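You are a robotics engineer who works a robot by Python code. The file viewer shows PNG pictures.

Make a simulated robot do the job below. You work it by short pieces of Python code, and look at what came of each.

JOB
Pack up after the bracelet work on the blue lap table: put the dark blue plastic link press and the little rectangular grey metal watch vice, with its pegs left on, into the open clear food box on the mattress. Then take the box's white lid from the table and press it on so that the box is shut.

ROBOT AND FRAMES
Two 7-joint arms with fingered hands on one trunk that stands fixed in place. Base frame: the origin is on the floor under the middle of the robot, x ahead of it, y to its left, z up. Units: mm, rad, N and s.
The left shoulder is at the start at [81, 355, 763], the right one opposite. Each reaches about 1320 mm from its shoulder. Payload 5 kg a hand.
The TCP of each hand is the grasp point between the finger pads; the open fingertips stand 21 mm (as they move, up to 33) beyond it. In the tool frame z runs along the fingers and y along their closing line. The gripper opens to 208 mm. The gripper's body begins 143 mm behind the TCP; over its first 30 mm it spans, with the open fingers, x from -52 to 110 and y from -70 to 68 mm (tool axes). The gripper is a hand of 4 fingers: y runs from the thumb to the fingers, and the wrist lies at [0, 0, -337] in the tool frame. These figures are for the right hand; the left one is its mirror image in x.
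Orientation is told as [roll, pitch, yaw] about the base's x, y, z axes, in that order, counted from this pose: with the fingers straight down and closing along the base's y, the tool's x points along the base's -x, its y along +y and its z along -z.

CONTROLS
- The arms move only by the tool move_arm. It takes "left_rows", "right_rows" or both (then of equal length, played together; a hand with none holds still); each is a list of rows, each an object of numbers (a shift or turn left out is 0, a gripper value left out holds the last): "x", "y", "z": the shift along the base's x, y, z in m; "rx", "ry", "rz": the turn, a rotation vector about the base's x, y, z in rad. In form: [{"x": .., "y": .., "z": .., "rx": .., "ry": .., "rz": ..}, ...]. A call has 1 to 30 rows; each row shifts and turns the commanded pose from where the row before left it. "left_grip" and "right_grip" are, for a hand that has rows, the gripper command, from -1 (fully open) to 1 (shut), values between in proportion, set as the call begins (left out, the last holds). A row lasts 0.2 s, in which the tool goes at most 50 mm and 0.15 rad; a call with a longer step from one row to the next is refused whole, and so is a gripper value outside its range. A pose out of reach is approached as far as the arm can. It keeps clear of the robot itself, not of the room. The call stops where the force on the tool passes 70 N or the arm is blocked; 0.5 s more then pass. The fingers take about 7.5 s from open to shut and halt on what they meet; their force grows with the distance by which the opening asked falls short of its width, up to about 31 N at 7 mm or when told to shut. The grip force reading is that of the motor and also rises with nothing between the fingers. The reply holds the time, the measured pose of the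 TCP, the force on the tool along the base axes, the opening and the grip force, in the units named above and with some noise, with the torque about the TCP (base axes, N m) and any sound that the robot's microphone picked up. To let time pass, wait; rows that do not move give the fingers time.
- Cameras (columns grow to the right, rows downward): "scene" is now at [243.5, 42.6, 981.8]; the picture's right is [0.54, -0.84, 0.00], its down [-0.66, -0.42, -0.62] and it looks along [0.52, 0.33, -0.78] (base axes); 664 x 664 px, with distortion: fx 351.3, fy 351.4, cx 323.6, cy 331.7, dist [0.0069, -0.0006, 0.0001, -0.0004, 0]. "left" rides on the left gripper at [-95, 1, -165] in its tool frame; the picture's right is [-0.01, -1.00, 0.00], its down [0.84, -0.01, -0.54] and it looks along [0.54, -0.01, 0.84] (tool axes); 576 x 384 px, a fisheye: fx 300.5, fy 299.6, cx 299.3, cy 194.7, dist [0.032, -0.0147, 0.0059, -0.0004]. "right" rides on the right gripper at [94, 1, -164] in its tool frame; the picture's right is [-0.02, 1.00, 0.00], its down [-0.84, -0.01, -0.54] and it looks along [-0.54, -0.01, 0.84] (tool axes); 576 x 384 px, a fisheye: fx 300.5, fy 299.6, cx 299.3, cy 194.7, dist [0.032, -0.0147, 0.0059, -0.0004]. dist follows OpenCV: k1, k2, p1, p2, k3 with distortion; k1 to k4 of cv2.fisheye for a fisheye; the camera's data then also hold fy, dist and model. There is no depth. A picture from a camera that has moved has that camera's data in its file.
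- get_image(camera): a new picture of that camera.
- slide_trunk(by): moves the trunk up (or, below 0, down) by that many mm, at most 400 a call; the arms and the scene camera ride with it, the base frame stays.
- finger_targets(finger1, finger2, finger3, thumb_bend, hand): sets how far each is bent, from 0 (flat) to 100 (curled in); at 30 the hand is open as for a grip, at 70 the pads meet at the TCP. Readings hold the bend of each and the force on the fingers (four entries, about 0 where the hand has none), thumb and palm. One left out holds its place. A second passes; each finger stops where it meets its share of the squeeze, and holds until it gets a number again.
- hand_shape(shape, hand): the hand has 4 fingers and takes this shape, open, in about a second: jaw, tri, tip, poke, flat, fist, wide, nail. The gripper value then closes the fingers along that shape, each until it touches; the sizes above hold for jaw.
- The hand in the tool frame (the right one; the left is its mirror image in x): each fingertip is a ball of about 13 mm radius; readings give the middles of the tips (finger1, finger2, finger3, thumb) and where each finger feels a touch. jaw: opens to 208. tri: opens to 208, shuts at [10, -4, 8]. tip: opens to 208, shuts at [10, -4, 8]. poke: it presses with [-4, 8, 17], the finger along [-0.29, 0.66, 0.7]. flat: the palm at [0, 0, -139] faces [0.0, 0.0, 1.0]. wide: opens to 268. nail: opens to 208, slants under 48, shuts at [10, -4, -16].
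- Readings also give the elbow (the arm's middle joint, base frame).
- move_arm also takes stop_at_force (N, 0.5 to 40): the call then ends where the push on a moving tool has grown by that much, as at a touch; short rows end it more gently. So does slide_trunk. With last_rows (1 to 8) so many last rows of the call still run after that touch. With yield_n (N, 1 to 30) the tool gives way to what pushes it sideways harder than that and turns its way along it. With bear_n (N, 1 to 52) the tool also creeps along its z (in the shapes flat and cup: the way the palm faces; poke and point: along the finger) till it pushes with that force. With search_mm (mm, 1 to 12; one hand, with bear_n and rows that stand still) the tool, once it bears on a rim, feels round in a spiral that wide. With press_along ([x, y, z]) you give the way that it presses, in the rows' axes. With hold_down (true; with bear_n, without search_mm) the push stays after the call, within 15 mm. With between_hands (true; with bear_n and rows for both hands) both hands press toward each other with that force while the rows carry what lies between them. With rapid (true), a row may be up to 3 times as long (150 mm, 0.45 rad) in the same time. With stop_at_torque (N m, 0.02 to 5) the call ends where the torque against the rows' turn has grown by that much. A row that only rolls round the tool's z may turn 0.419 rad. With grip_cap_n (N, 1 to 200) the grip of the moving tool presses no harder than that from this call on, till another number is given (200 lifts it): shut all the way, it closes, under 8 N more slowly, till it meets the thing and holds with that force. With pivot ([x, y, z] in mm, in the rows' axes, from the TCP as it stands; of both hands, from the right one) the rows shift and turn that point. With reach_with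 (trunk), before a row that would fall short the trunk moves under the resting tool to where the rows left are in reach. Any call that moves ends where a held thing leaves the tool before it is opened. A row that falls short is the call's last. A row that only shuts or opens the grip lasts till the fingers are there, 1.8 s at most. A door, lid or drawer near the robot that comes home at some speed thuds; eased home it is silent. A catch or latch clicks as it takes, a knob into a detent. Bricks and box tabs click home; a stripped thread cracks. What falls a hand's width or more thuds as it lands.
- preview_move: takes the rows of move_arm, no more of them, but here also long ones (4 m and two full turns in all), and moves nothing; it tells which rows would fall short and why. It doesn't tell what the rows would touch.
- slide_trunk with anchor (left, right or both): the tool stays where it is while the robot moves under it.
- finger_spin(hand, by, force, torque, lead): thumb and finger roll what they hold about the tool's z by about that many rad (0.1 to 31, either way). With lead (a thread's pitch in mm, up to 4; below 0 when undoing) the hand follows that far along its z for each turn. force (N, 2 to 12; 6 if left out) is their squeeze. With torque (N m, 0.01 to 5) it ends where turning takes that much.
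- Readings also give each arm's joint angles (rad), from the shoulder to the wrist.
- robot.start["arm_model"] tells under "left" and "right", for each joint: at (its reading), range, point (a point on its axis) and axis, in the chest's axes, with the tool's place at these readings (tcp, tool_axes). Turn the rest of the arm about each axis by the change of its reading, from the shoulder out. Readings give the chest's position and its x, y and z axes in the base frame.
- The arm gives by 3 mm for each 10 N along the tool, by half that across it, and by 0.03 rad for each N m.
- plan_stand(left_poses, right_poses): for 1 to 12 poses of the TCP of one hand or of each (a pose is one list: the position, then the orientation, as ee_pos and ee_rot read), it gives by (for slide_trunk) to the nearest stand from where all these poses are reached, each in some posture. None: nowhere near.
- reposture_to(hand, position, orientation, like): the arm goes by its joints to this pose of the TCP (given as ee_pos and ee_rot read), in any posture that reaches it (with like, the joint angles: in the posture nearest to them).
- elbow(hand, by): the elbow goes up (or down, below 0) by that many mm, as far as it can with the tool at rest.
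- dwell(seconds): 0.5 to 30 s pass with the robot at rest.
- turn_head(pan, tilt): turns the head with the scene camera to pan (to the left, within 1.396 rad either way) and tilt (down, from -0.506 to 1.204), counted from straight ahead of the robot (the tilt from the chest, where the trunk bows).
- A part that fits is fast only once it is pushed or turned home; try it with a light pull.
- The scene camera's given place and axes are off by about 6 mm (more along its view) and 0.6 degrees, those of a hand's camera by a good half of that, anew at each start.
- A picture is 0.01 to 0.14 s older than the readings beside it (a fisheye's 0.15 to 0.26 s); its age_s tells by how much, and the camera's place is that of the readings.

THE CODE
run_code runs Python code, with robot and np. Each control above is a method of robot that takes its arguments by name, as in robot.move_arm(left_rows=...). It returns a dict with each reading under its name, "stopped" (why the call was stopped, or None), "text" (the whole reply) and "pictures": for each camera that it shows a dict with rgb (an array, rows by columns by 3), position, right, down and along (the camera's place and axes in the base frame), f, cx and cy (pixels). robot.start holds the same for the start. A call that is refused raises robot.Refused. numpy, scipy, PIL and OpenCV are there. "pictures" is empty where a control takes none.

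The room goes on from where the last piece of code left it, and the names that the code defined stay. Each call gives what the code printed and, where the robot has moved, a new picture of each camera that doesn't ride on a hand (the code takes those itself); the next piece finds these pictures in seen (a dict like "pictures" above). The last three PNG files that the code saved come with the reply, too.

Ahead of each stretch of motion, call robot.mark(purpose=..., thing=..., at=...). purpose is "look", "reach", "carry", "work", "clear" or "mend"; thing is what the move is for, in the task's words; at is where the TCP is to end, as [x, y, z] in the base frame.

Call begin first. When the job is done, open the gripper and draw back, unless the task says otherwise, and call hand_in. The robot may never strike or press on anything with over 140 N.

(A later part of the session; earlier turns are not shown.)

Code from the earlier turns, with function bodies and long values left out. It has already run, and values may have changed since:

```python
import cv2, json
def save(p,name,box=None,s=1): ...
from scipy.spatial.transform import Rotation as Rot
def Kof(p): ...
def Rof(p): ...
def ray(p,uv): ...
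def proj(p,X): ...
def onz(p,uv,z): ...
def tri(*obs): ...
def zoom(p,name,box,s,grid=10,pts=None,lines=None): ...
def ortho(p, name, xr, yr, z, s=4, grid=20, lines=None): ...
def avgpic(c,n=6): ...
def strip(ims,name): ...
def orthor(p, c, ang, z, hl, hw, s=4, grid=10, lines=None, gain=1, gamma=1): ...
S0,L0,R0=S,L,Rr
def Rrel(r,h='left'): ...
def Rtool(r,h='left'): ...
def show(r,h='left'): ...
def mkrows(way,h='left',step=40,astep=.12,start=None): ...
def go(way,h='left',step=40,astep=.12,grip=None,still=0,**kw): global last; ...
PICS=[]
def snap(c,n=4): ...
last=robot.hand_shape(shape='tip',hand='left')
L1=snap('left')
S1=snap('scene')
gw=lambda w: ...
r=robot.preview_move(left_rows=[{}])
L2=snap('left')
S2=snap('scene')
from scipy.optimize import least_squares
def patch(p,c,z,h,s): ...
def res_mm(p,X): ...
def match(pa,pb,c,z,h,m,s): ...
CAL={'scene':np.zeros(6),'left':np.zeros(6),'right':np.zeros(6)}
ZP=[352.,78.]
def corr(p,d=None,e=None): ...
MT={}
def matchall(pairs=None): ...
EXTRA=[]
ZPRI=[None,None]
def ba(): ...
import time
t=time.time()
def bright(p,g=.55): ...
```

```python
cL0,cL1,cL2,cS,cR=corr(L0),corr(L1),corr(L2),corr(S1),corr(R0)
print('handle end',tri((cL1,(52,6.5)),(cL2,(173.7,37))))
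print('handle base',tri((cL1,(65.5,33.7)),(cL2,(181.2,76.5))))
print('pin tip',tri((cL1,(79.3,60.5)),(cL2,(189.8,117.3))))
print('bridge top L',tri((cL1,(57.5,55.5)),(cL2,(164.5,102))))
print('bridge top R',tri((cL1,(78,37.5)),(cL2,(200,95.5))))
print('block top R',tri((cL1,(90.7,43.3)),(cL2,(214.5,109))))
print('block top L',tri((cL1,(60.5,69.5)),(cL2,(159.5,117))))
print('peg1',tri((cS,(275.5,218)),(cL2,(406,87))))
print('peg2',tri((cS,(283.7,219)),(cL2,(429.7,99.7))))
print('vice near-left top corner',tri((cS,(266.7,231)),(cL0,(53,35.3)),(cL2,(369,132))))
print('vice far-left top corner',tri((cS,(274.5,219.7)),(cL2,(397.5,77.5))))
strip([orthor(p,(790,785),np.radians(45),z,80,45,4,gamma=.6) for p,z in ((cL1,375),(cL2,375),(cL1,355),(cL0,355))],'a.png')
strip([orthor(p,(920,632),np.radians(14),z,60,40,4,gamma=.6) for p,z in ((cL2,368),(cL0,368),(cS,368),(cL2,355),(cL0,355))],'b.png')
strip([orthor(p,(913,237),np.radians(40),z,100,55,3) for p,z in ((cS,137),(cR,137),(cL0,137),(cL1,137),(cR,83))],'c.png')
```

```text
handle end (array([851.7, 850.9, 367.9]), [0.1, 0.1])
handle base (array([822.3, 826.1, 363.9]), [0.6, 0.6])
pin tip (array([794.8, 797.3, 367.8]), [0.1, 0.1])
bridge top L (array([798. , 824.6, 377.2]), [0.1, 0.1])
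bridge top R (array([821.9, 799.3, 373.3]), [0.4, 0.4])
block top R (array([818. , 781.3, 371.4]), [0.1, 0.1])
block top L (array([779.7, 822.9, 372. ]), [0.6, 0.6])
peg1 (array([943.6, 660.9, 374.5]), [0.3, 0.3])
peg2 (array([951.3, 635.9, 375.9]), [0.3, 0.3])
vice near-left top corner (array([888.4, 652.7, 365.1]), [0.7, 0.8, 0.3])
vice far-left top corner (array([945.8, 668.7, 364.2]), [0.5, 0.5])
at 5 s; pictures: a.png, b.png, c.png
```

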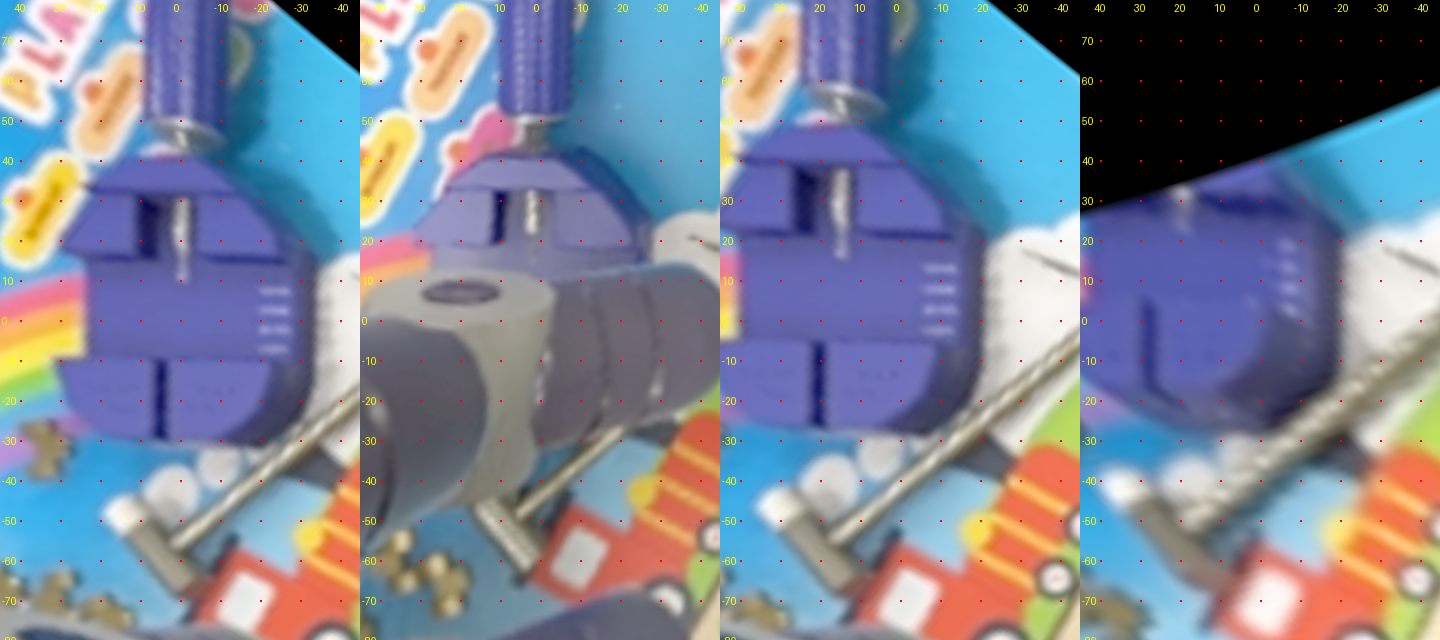

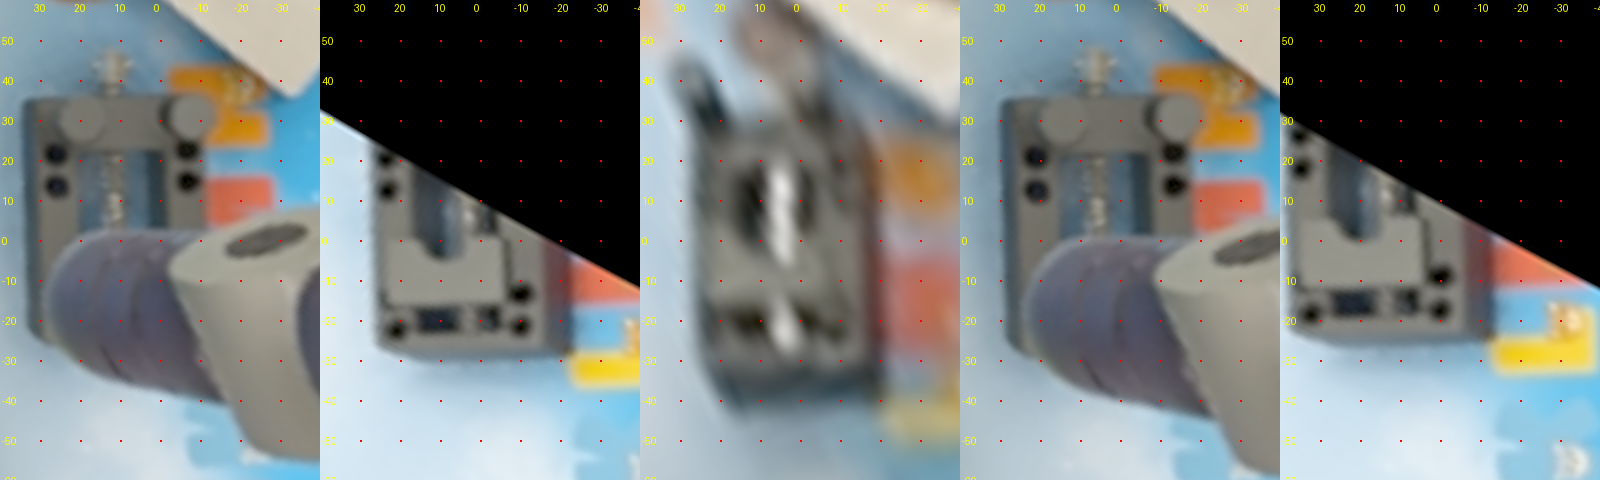

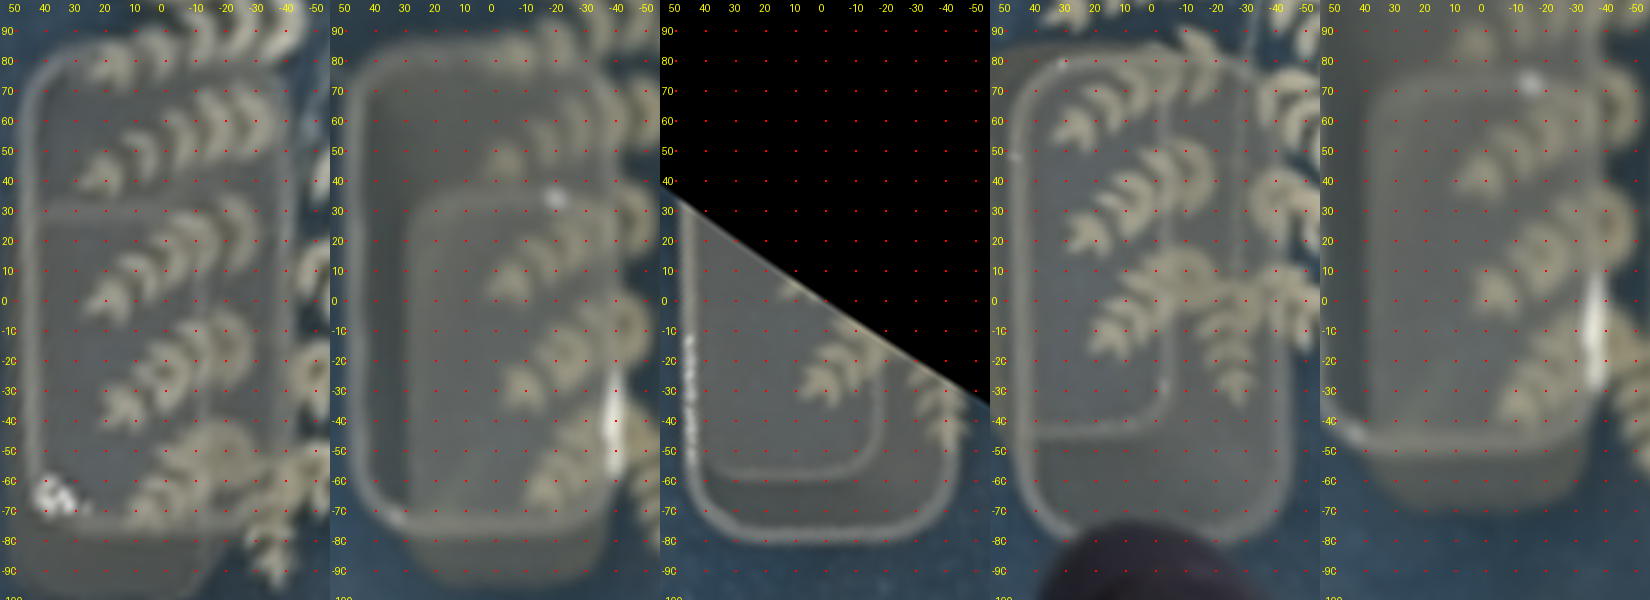

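```python
def intool(p,st=None):
    st=st or p['state'];R=Rtool(st);q=dict(p)
    q['position']=(p['position']-np.array(st['left_ee_pos']))@R
    for k in('right','down','along'):q[k]=p[k]@R
    return q
tL=intool(cL2);print(tL['position'],tL['along'])
t2=dict(tL);t2['position']=tL['position']-np.array([58,0,0])
print('DIP',tri((tL,(175,127.5)),(t2,(189,214))))
def onx(p,uv,x):
    d=ray(p,uv);return (p['position']+d*(x-p['position'][0])/d[0]).round(1)
for n,uv,x in [('PIP1',(107,171),-42),('DIP1',(175,127.5),-42),('DIP2',(189,214),16),('DIP3',(406,216),16),('PIP3',(452,272),16),('DIPt',(427,135.5),-42)]: print(n,onx(tL,uv,x))
tS=intool(corr(S2))
for n,uv,x in [('PIP2',(197.3,184.3),42),('DIP2',(208.3,203.8),42),('tip2',(219.5,210),29),('PIP3',(264.3,182.5),42),('DIP3',(261.7,201.7),42),('tip3',(254.7,208.8),29),('base2',(205,151),29),('base3',(246,150),29)]: print(n,onx(tS,uv,x))
tips=np.array([[845.0, 756.0, 462.0], [799.0, 721.0, 461.0], [853.0, 651.0, 461.0], [902.0, 684.0, 461.0]])
print((tips-last['left_ee_pos'])@Rtool(last))
def ball(p,c,r=13):
    d=np.array(c)-p['position'];d/=np.linalg.norm(d);a=np.cross(d,[0,1,.1]);a/=np.linalg.norm(a);b=np.cross(d,a)
    return [np.array(c)+r*(np.cos(t)*a+np.sin(t)*b) for t in np.linspace(0,2*np.pi,40)]
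zoom(bright(cL2,.7),'a.png',(160,90,440,250),4,20,lines=[ball(cL2,c) for c in tips])
cS2=corr(S2);zoom(bright(cS2,.7),'b.png',(180,140,290,230),8,10,lines=[ball(cS2,c) for c in tips])
```

```text
[ -96.29537572    3.36830007 -165.12700813] [ 0.53220487 -0.00614592  0.84659329]
DIP (array([-44.7,  71.9, -15.8]), [0.8, 0.8])
PIP1 [-42.   88.3 -61.4]
DIP1 [-42.   74.8  -7.7]
DIP2 [ 16.   74.3 -12.4]
DIP3 [ 16.  -68.5 -11. ]
PIP3 [ 16.  -81.  -63.2]
DIPt [-42.  -68.7 -14.1]
PIP2 [ 42.   83.4 -67. ]
DIP2 [ 42.   70.2 -14. ]
tip2 [29.  49.1 13. ]
PIP3 [ 42.  -79.5 -65. ]
DIP3 [ 42.  -66.2 -13.5]
tip3 [ 29.  -43.6  14. ]
base2 [  29.    47.8 -139.4]
base3 [  29.   -46.2 -138.6]
[[-28.28319347  44.35112171   7.91700512]
 [ 29.51703484  44.84508441   8.86019518]
 [ 29.68722601 -43.56271904   8.68320915]
 [-29.25916348 -47.47686676   8.73432737]]
at 5 s; pictures: a.png, b.png
```

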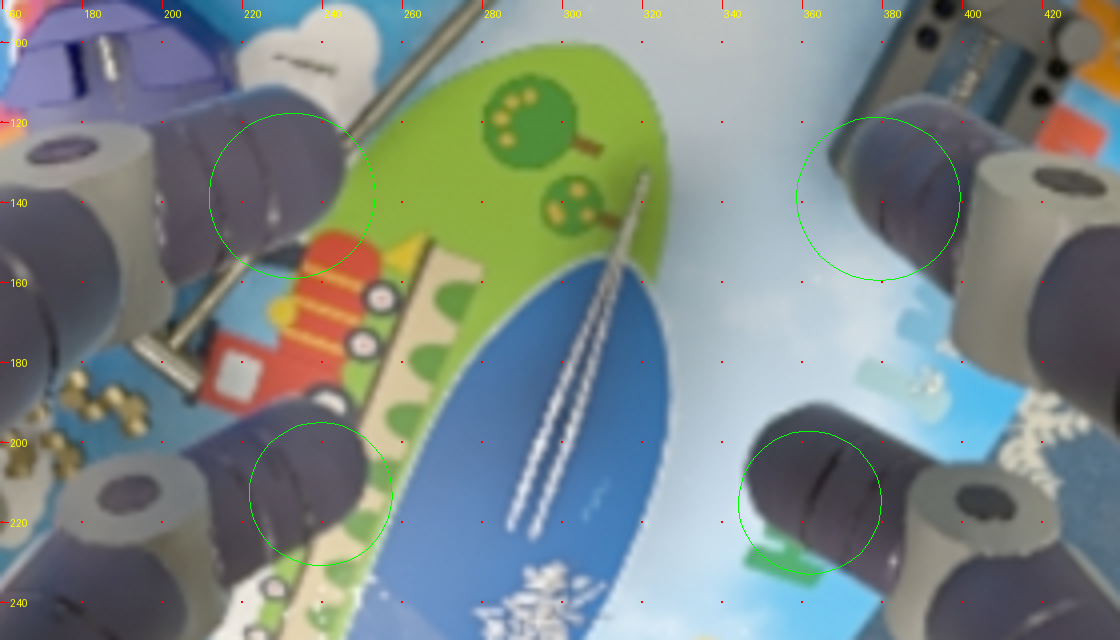

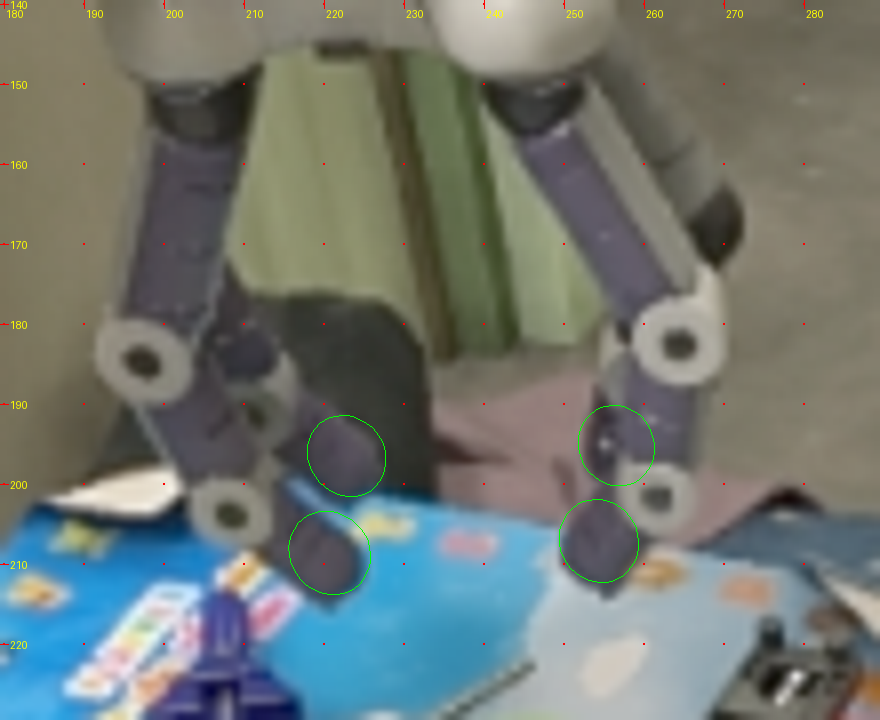

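```python
def uvw(c,ang,u,v,z): return np.array([c[0]+u*np.cos(ang)-v*np.sin(ang),c[1]+u*np.sin(ang)+v*np.cos(ang),z])
a=np.radians(44.5)
tg=uvw((790,785),np.radians(45),95,4.3,415)
robot.mark(purpose='reach',thing='dark blue plastic link press',at=[float(tg[0]),float(tg[1]),377])
go([((853,800,445),(0,0,.74)),(tg,(0,0,a))],step=30,grip=gw(42),still=1)
L3=snap('left');S3=snap('scene')
save(L3,'a.png',None,2)
```

```text
stopped None t 6.8
  ee_pos [854.1, 855.7, 415.8]
  ee_rot [0.006, -0.005, 0.782]
  contact_force [-0.3, 0.9, 0.3]
  moment [0.03, 0.01, 0.0]
  gripper_width 41.8
  gripper_force 0.2
  bend [62.0, 62.0, 62.0, 62.0]
  finger forces [0.0, 0.1, 0.0, 0.0, 0.0, 0.1]
  fingertips [[-29.6, 32.9, 8.2], [29.4, 32.9, 7.8], [29.1, -32.7, 8.3], [-29.1, -33.7, 7.3]]
  joint angles [1.676, 0.981, -1.304, 0.873, -1.735, 1.634, -0.913]
  elbow [391.4, 758.3, 730.3]
  left joints allow a turn about the tool's z of: [2.094, -3.84]
  trunk travel left (down, up): [-146.0, 475.0]
  chest position: [61.7, 0.4, 767.5]
at 7 s; pictures: scene, a.png
```

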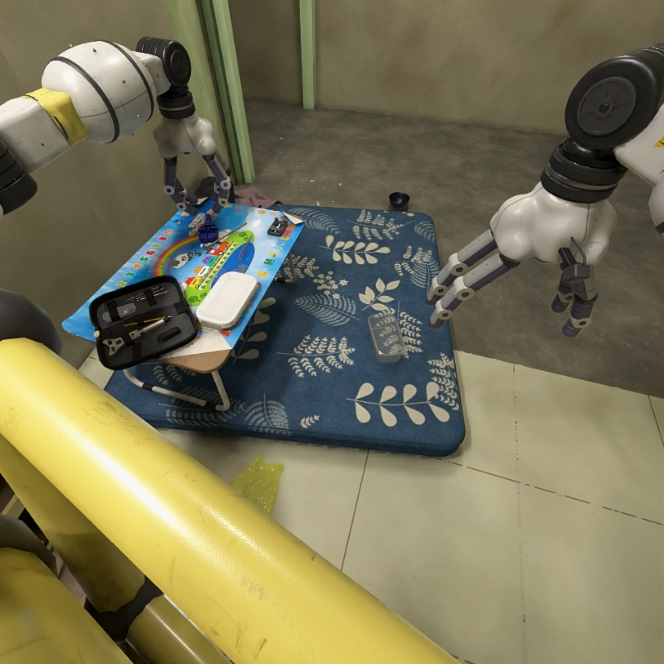

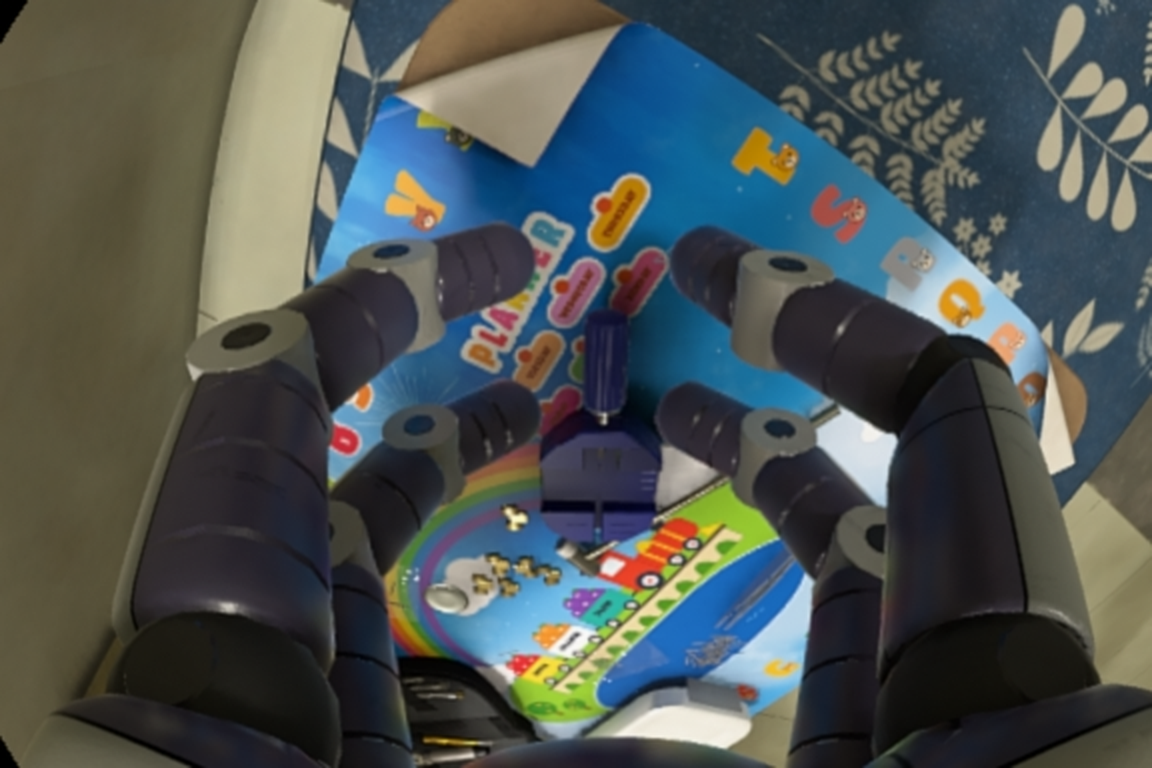

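```python
useful=lambda i,j: not(PICS[i]['cam']=='scene' and i>4) and not (PICS[j]['cam']=='scene' and j!=4)
matchall(useful);ba()
cL3=corr(L3);cL2=corr(L2);cL1=corr(L1);t3=intool(cL3)
print('cam',t3['position'],proj(t3,[[-29,-.4,8],[29,0,8],[16,0,-13],[-42,0,-13]]))
print('handle end',tri((cL1,(52,6.5)),(cL2,(173.7,37)),(cL3,(303.5,162))))
print('handle base',tri((cL1,(65.5,33.7)),(cL2,(181.2,76.5)),(cL3,(302.3,200))))
strip([orthor(p,uvw((790,785),np.radians(45),40,0,0),np.radians(45),z,100,45,4,gamma=.6) for p,z in ((cL1,367),(cL2,367),(cL3,367))],'a.png')
zoom(bright(L3,.7),'b.png',(180,100,420,290),5,20)
```

```text
scene [ 1.8232e+00 -1.6290e-01 -2.8641e+00 -6.0000e-03  4.0000e-04  3.3000e-03]
 left [ 0.7142 -1.6047  0.6234  0.0051 -0.0026 -0.0019]
 right [ 3.2175e+00 -1.9715e+00 -5.2749e+00 -2.6000e-03 -4.8000e-03 -8.0000e-04]
planes [np.float64(355.58236315795637), np.float64(84.43890210988377)] [1.90315317 2.15222305]
0 scene [ 0.051   0.0334  0.0074 -0.0001  0.0001  0.0001]
1 left [-1.6954e+00 -3.1170e-01 -1.2204e+00 -1.9000e-03  1.6000e-03  3.0000e-04]
2 right [ 2.896e-01 -1.774e-01 -1.550e-01 -4.000e-04 -7.000e-04 -1.000e-04]
3 left [ 2.4825e+00  1.0306e+00  1.2300e+00  1.3000e-03  1.9000e-03 -2.4000e-03]
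4 scene [ 0.0095 -0.059  -0.0163 -0.0001 -0.      0.0001]
5 left [-1.1100e-01 -2.8500e-01  1.2242e+00 -3.0000e-03 -9.0000e-04  1.8000e-03]
6 scene [ 0.0124  0.0191 -0.0198 -0.0002  0.      0.    ]
7 left [-0.6118 -0.5783 -1.2154  0.0043 -0.0029 -0.    ]
8 scene [ 0. -0. -0. -0.  0.  0.]
cam [ -97.02216351    2.64630839 -163.53924802] [[301.02180498 134.83059508]
 [298.98162944 211.60578255]
 [299.44301056 214.7247277 ]
 [301.12584    126.67784168]]
handle end (array([851.2, 847.5, 369.6]), [0.7, 0.5, 1.0])
handle base (array([823.2, 821.8, 367.4]), [1.0, 1.0, 0.7])
at 7 s; pictures: a.png, b.png
```

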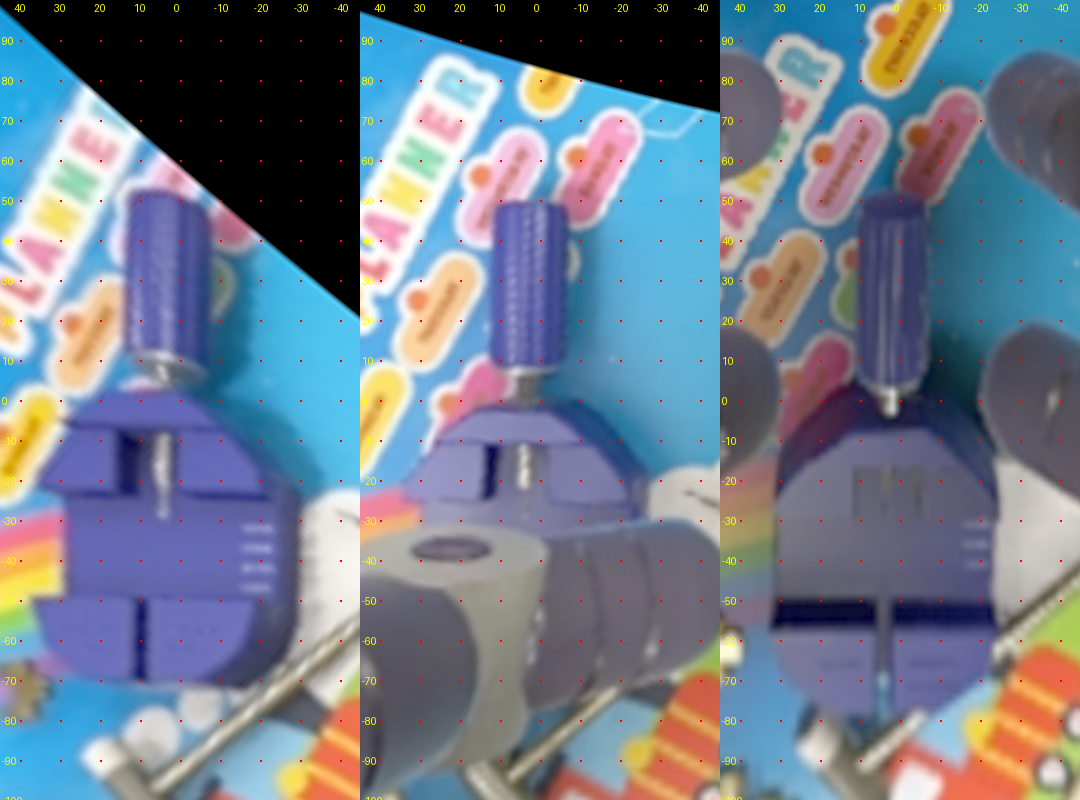

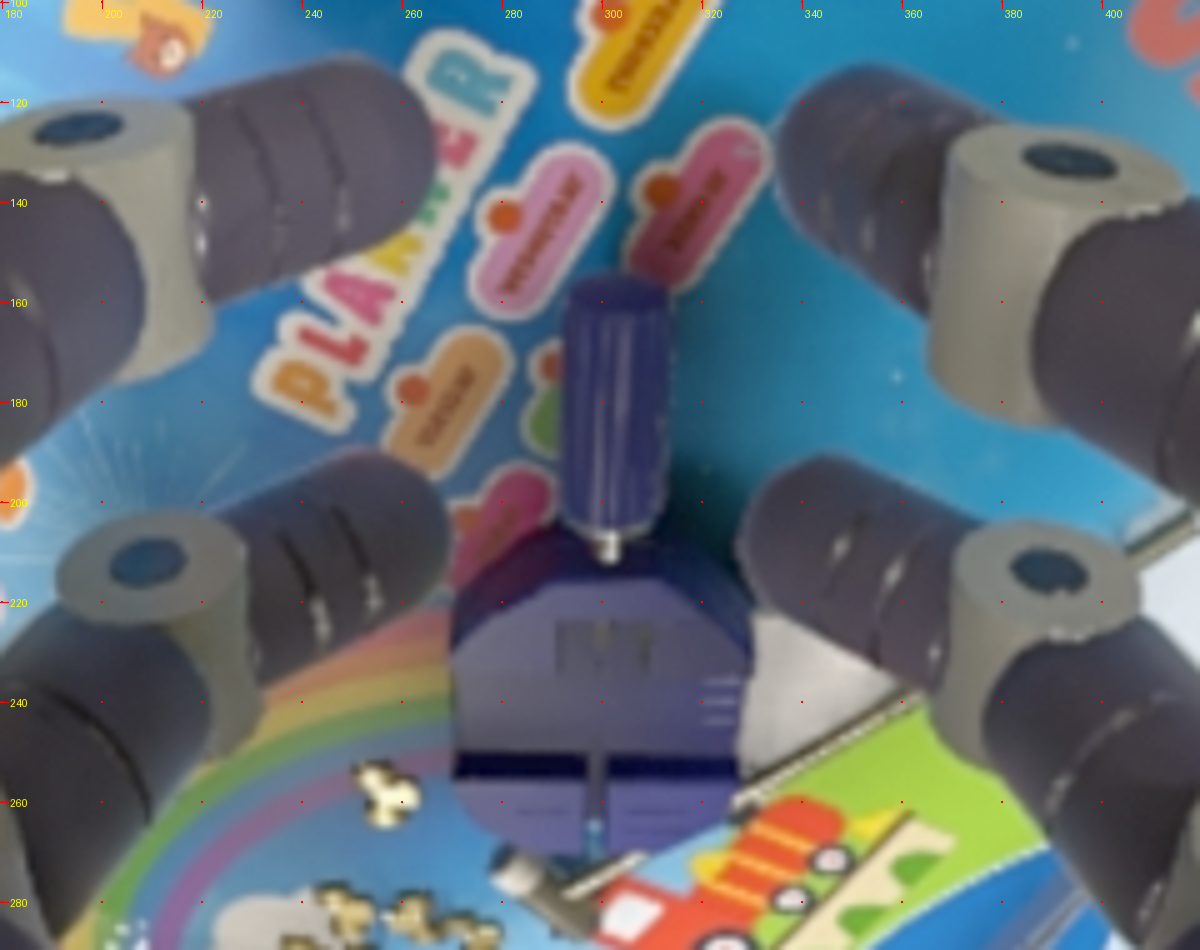

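```python
a=np.radians(43.5)
tg=lambda z:uvw((790,785),np.radians(45),94,1.2,z)
rows=mkrows([(tg(387),(0,0,a))],step=5)+[dict(z=-.0015)]*10
last=robot.move_arm(left_rows=rows,left_grip=gw(30),stop_at_force=3);show(last)
L4=snap('left');zoom(bright(L4,.7),'b.png',(180,100,420,290),5,20)
```

```text
stopped stopped in row 11 (left hand): the force on the tool changed by as much as was asked; the commanded pose now lies on the row's line, as far along as the tool got t 9.6
  ee_pos [854.6, 851.5, 383.4]
  ee_rot [-0.001, -0.002, 0.755]
  contact_force [0.8, 0.8, 1.6]
  moment [0.0, 0.05, -0.02]
  gripper_width 30.2
  gripper_force 0.1
  bend [64.0, 64.0, 64.0, 64.0]
  finger forces [0.1, 0.3, 0.3, 0.0, 0.0, 0.0]
  fingertips [[-29.2, 27.6, 7.4], [28.2, 28.4, 8.5], [29.2, -27.9, 8.1], [-29.3, -27.3, 8.3]]
  joint angles [1.634, 0.977, -1.302, 0.871, -1.724, 1.592, -0.937]
  elbow [393.5, 756.8, 714.9]
  left_touch: [-, [33.8, 25.1, 22.6], -, -]
  left joints allow a turn about the tool's z of: [1.92, -3.84]
  trunk travel left (down, up): [-145.0, 476.0]
  chest position: [61.7, 0.4, 767.4]
  stopped in row 11 (left hand): the force on the tool changed by as much as was asked; the commanded pose now lies on the row's line, as far along as the tool got
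at 10 s; pictures: scene, b.png
```

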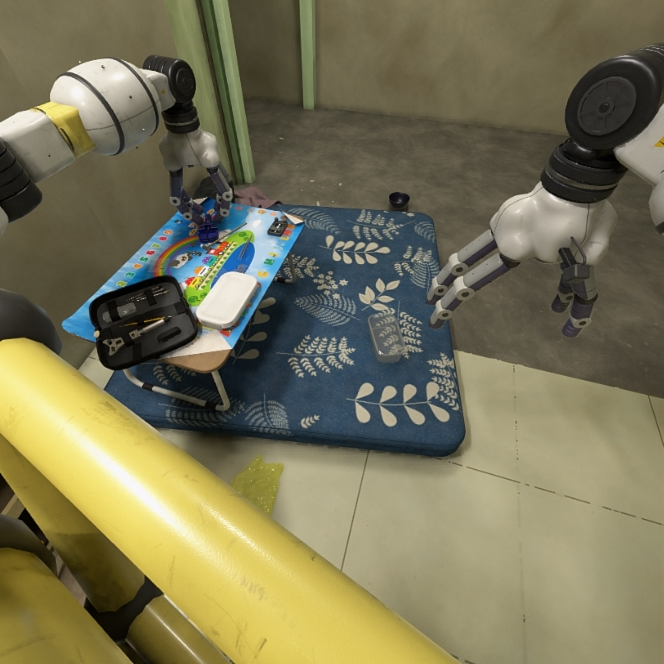

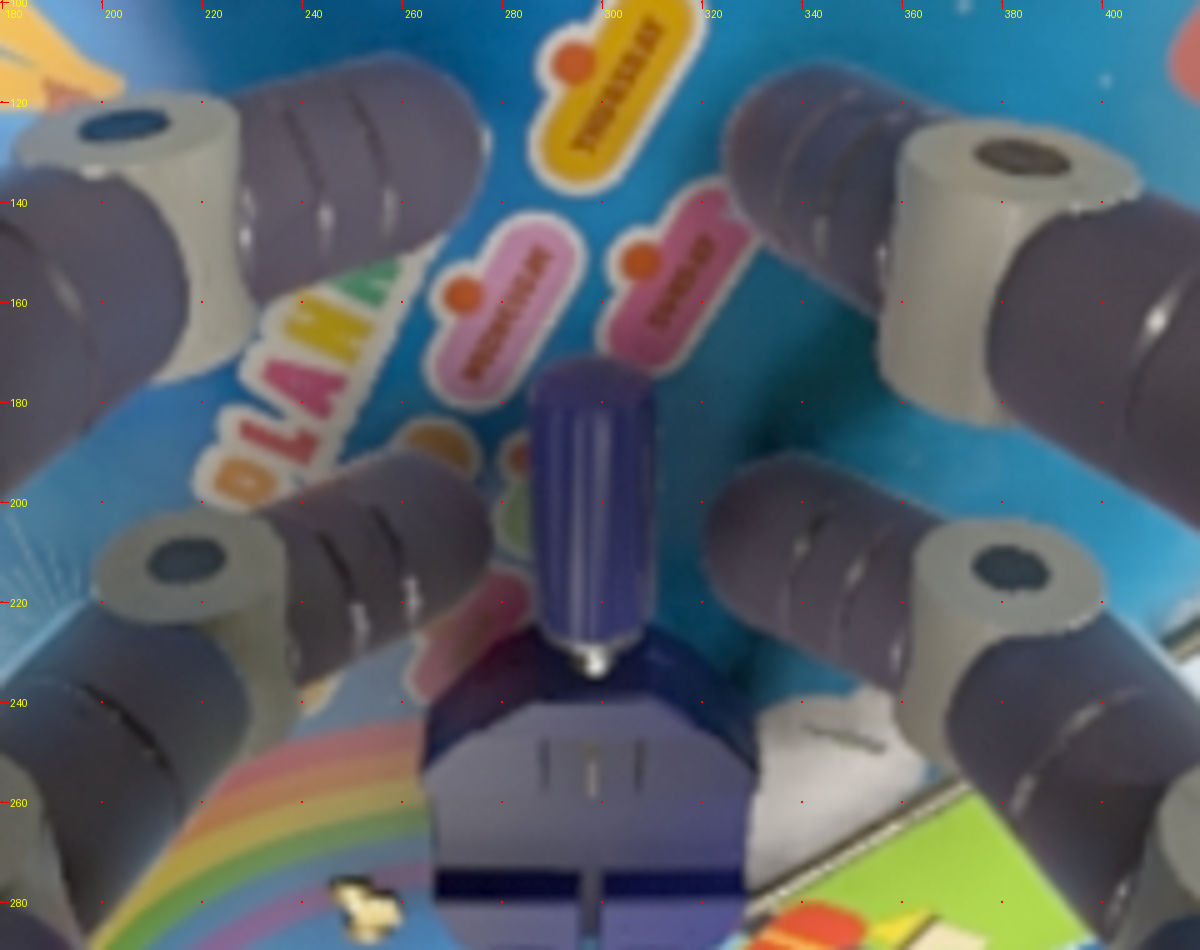

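```python
last=robot.move_arm(left_rows=[{}]*3,left_grip=1,grip_cap_n=22);show(last)
p=avgpic('left',3);zoom(bright(p,.7),'b.png',(180,100,420,320),5,20)
```

```text
stopped None t 15.5
  ee_pos [854.7, 851.4, 383.4]
  ee_rot [-0.002, -0.002, 0.755]
  contact_force [-0.3, -1.3, 0.0]
  moment [0.0, 0.01, 0.02]
  gripper_width 9.9
  gripper_force 16.4
  bend [71.0, 68.0, 68.0, 69.0]
  finger forces [0.1, 11.5, 11.7, 0.0, 0.0, 0.1]
  fingertips [[-29.4, 9.7, 6.3], [29.3, 19.1, 7.9], [28.7, -19.3, 8.2], [-28.6, -11.4, 6.1]]
  joint angles [1.634, 0.977, -1.302, 0.871, -1.724, 1.592, -0.937]
  elbow [393.5, 756.8, 714.9]
  left_mean force: [0.04, -0.05, 0.26]
  left_touch: [-, [29.3, 8.9, 9.4], [30.5, -8.2, 9.5], -]
  right_mean force: [-0.04, -0.01, 0.0]
  left joints allow a turn about the tool's z of: [1.92, -3.84]
  trunk travel left (down, up): [-145.0, 476.0]
  chest position: [61.7, 0.4, 767.4]
at 16 s; pictures: scene, b.png
```

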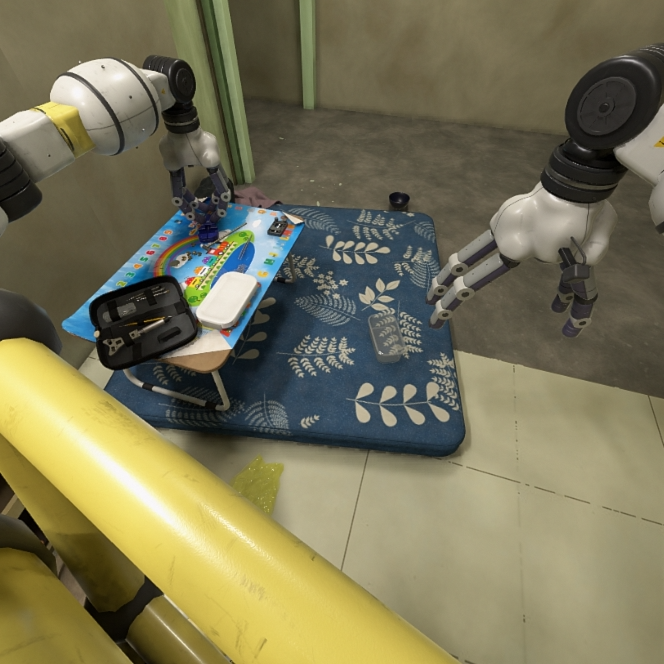

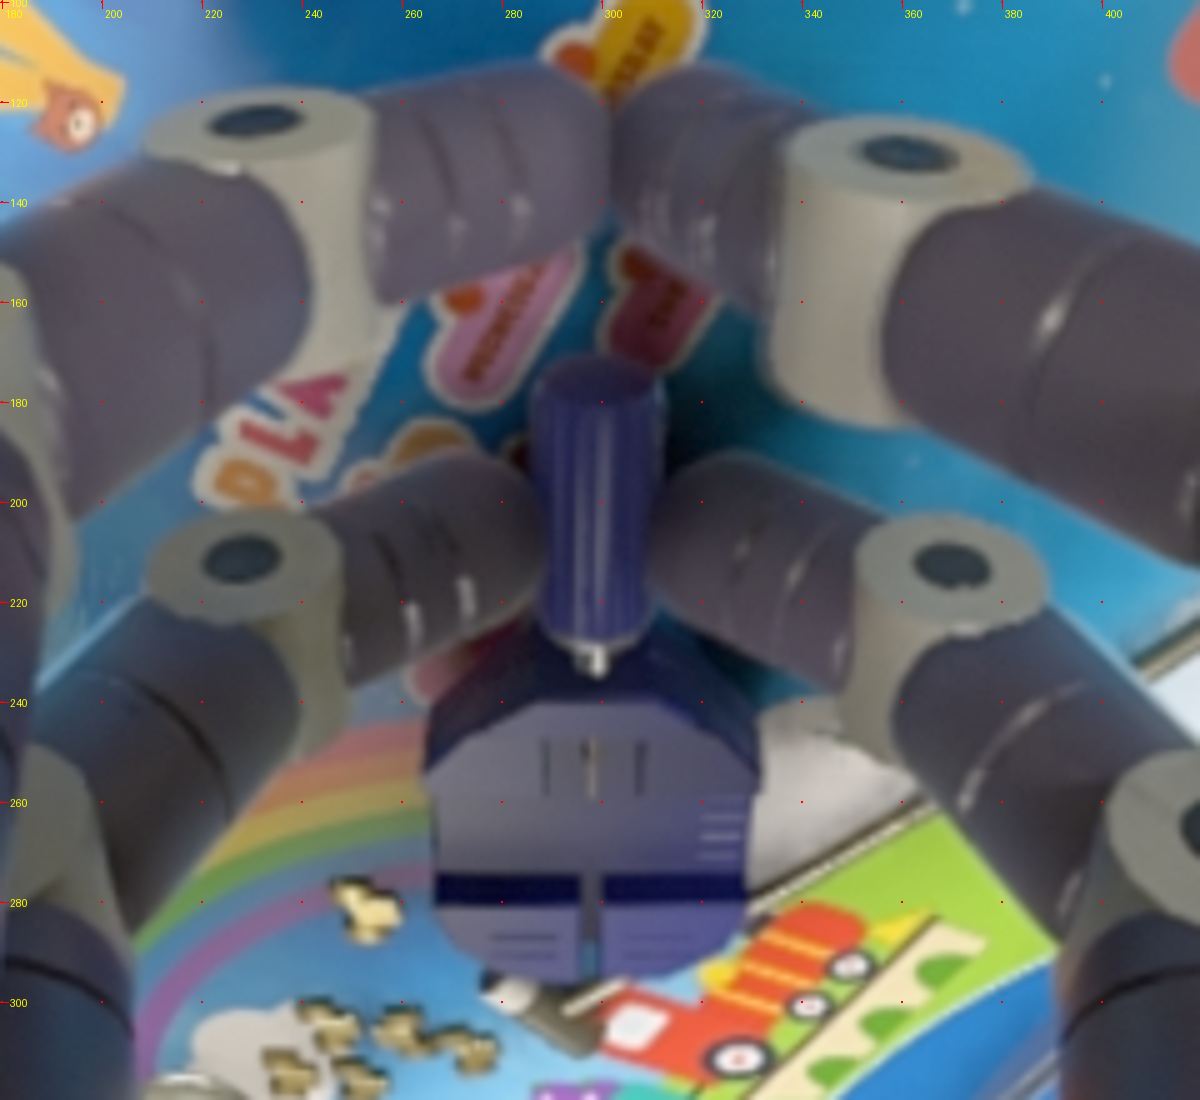

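```python
Lg=p;Lg['cam']='left';Lg['state']=last
robot.mark(purpose='carry',thing='dark blue plastic link press',at=[945,265,165])
p0=np.array(last['left_ee_pos'])
rows=[dict(z=.004),dict(z=.006),dict(z=.008),dict(z=.01),dict(z=.012),dict(z=.015),dict(z=.015,y=-.003),dict(z=.012,y=-.006)]
last=robot.move_arm(left_rows=rows,left_grip=1,grip_cap_n=31);show(last)
L5=snap('left');zoom(bright(L5,.7),'b.png',(180,100,420,320),5,20)
S5=avgpic('scene');zoom(S5,'a.png',(150,130,270,260),8,20)
```

```text
stopped None t 18.7
  ee_pos [855.3, 843.1, 464.1]
  ee_rot [-0.002, -0.004, 0.757]
  contact_force [0.5, 0.0, 0.4]
  moment [-0.1, 0.04, 0.01]
  gripper_width 3.3
  gripper_force 0.1
  bend [70.0, 70.0, 70.0, 69.0]
  finger forces [0.1, 0.0, 0.1, 0.0, 0.1, 0.0]
  fingertips [[-28.8, 13.7, 8.6], [29.3, 13.5, 8.4], [29.5, -12.2, 8.7], [-29.4, -14.6, 8.7]]
  joint angles [1.728, 0.983, -1.286, 0.902, -1.744, 1.7, -0.915]
  elbow [392.3, 759.0, 746.7]
  left joints allow a turn about the tool's z of: [2.094, -3.84]
  trunk travel left (down, up): [-145.0, 476.0]
  chest position: [61.8, 0.5, 767.5]
at 19 s; pictures: scene, b.png, a.png
```

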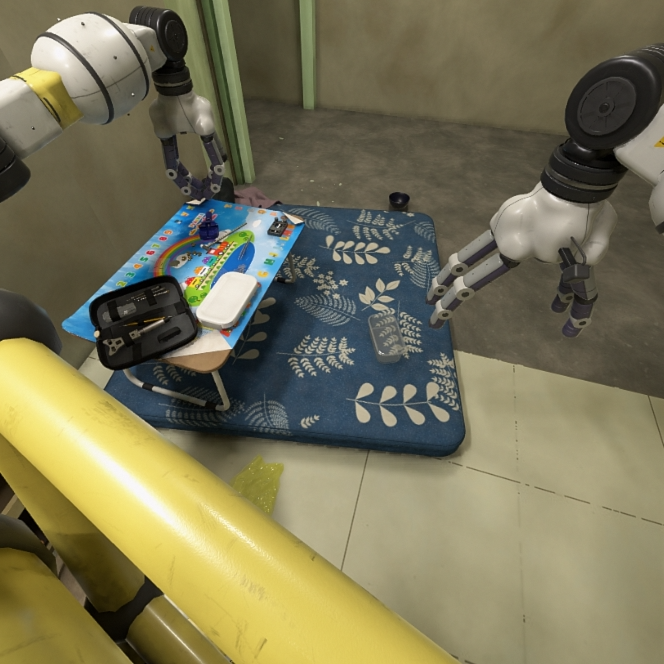

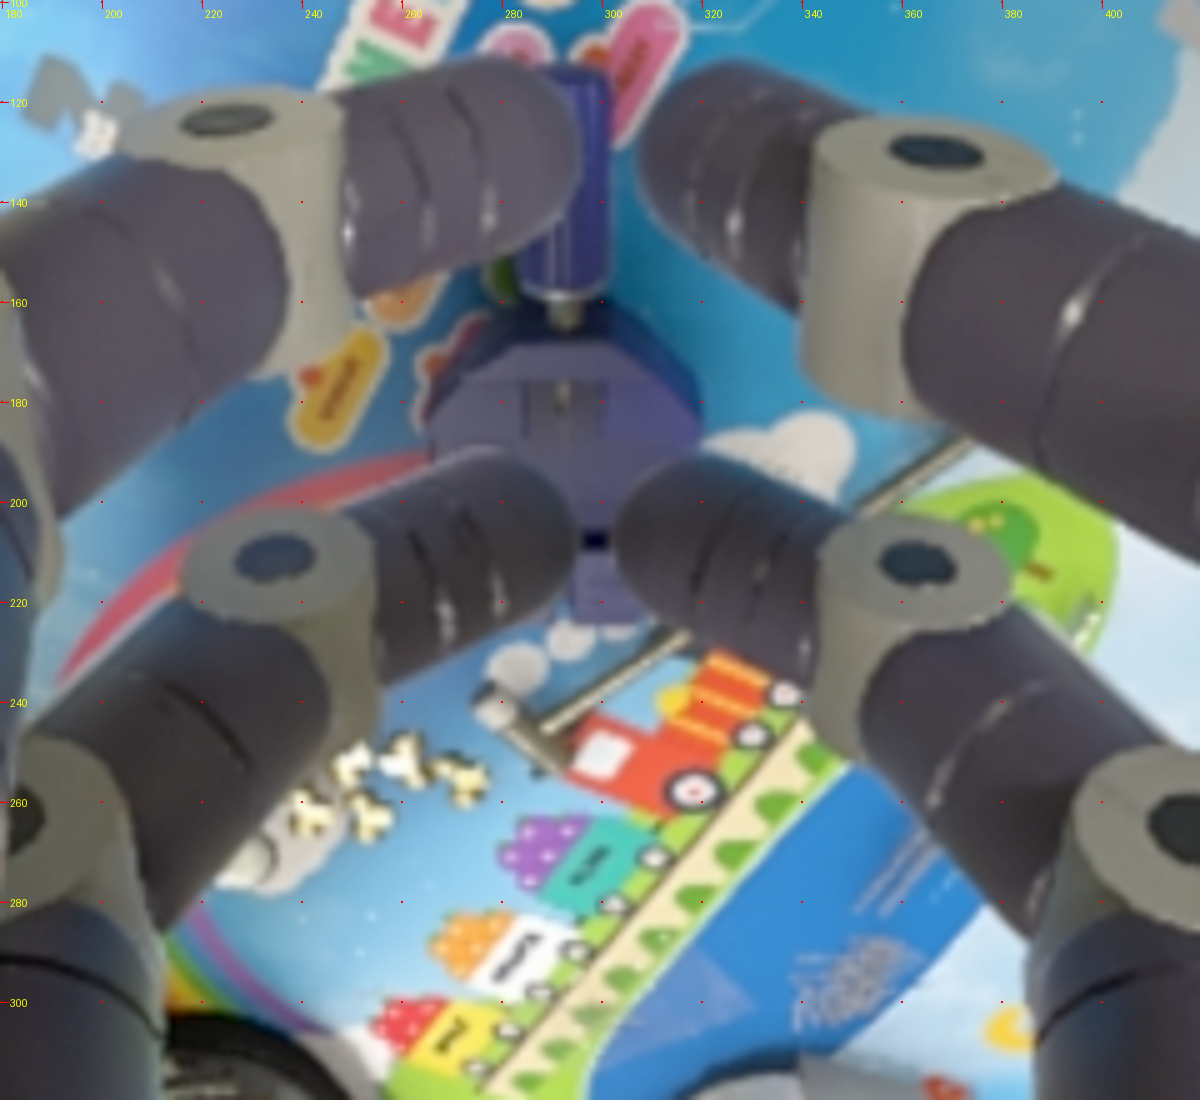

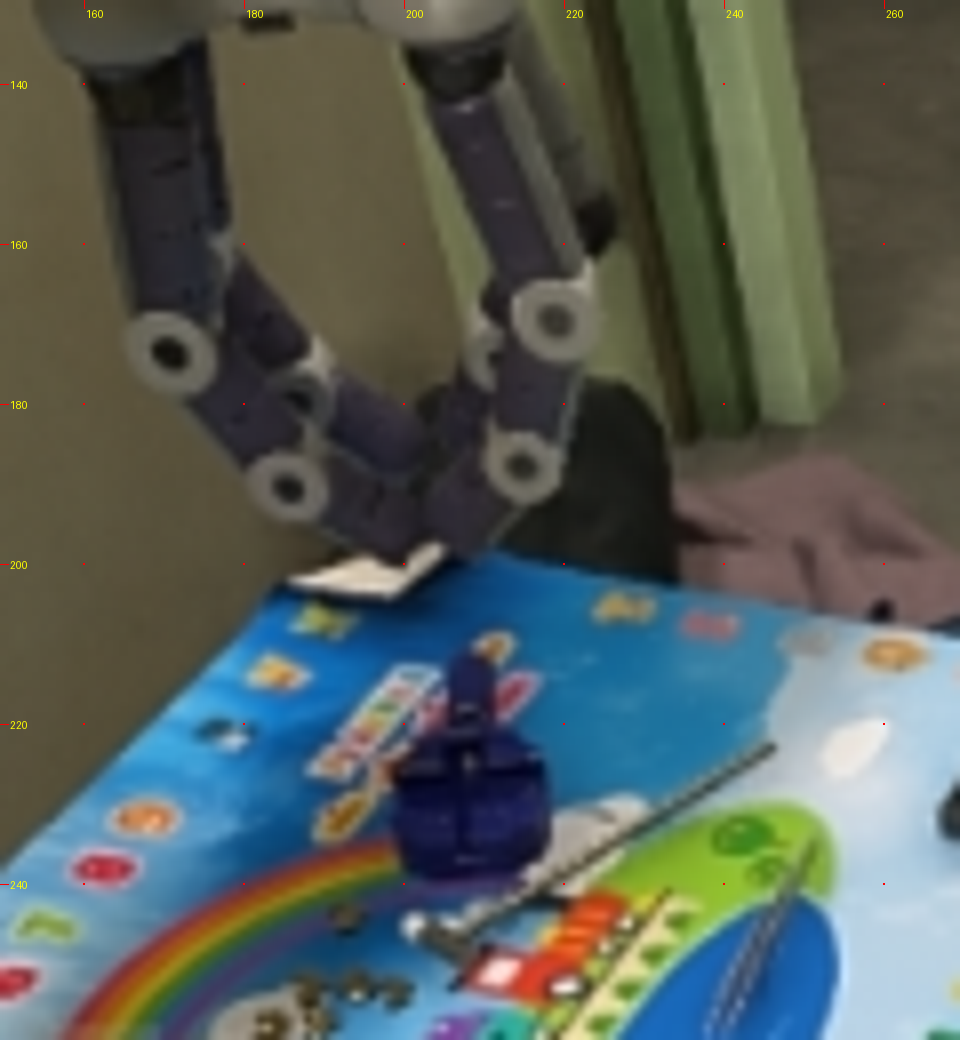

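```python
print(last['text'][-300:])
useful=lambda i,j: not(PICS[i]['cam']=='scene' and i>4) and not (PICS[j]['cam']=='scene' and j!=4)
matchall(useful);ZPRI[0]=359.5;ba()
cL0,cL1,cL2,cL3,cL4,cL5=[corr(p) for p in (L0,L1,L2,L3,L4,L5)]
print('tick1',tri((cL1,(93.5,50.5)),(cL3,(323.5,235.7)),(cL4,(325,263))))
print('tick2',tri((cL1,(96,54.3)),(cL3,(323.5,239.7)),(cL4,(325,267.7))))
print('front block slit top rear',tri((cL1,(85.3,77)),(cL3,(298.5,255.5)),(cL4,(297.5,279))))
print('handle end',tri((cL1,(52,6.5)),(cL2,(173.7,37)),(cL3,(303.5,158.5)),(cL4,(298,176))))
print('bridge corner',tri((cL2,(189.5,89.3)),(cL3,(310.5,215.3)),(cL4,(309.5,239.3))))
print('bridge corner2',tri((cL2,(171,93)),(cL3,(290,215.3)),(cL4,(286.5,240))))
zt=ZP[0]
strip([orthor(p,uvw((790,785),np.radians(45),40,0,0),np.radians(45),z,100,45,4,gamma=.6) for p,z in ((cL4,zt+12),(cL5,zt+12),(cL5,zt+19),(cL5,zt))],'a.png')
```

```text
.302]
right_elbow: [586.8, -414.1, 737.7]
left joints allow a turn about the tool's z of: [2.094, -3.84]
trunk travel left (down, up): [-145.0, 476.0]
chest position: [61.8, 0.5, 767.5]
chest axes: [[0.97, 0.0, -0.2429], [-0.0001, 1.0, -0.0002], [0.2429, 0.0002, 0.97]]
head pan, tilt: [0.569, 0.901]

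 scene [ 8.3760e-01 -1.9905e+00 -4.2326e+00 -6.6000e-03 -6.0000e-04  1.8000e-03]
 left [ 1.0536e+00 -1.2000e-03 -1.7628e+00  4.0000e-03 -1.6000e-03 -2.9000e-03]
 right [ 3.9705e+00 -9.3120e-01 -7.6268e+00 -2.0000e-03 -4.2000e-03 -2.5000e-03]
planes [np.float64(359.0952803104348), np.float64(88.3586964272043)] [0.65561329 0.90645186]
0 scene [ 0.0491 -0.0121  0.0128 -0.0001  0.      0.0001]
1 left [-1.8694e+00 -1.3840e-01 -1.3989e+00 -1.1000e-03  1.9000e-03 -3.0000e-04]
2 right [ 3.574e-01 -8.380e-02 -2.242e-01 -3.000e-04 -6.000e-04 -3.000e-04]
3 left [ 2.7747e+00  1.1296e+00  8.7640e-01  2.1000e-03  2.2000e-03 -2.9000e-03]
4 scene [-0.0249 -0.028  -0.0406 -0.0002 -0.0001 -0.    ]
5 left [ 0.4763 -0.3264  0.7117 -0.002  -0.0008  0.0013]
6 scene [ 0.0093 -0.0395 -0.0145 -0.0001  0.      0.    ]
7 left [-1.4100e-02 -8.0430e-01 -1.6737e+00  6.0000e-03 -3.7000e-03 -3.0000e-04]
8 scene [ 0. -0.  0. -0.  0.  0.]
9 left [-2.543e-01  7.639e-01  5.935e-01 -7.000e-04 -2.000e-04  1.000e-03]
10 left [-1.0183e+00 -6.2450e-01  8.3920e-01 -3.8000e-03  3.0000e-04  7.0000e-04]
tick1 (array([809.8, 776.5, 371.4]), [0.7, 1.9, 2.1])
tick2 (array([806.1, 772.4, 371.3]), [0.7, 2.2, 2.4])
front block slit top rear (array([779.9, 780.1, 376.1]), [0.4, 0.2, 0.6])
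handle end (array([852.2, 848.4, 370.6]), [0.3, 0.5, 0.2, 0.4])
bridge corner (array([821.8, 807.7, 378.1]), [0.0, 0.5, 0.4])
bridge corner2 (array([809.8, 820.6, 379.5]), [0.5, 0.5, 0.5])
at 19 s; pictures: a.png
```

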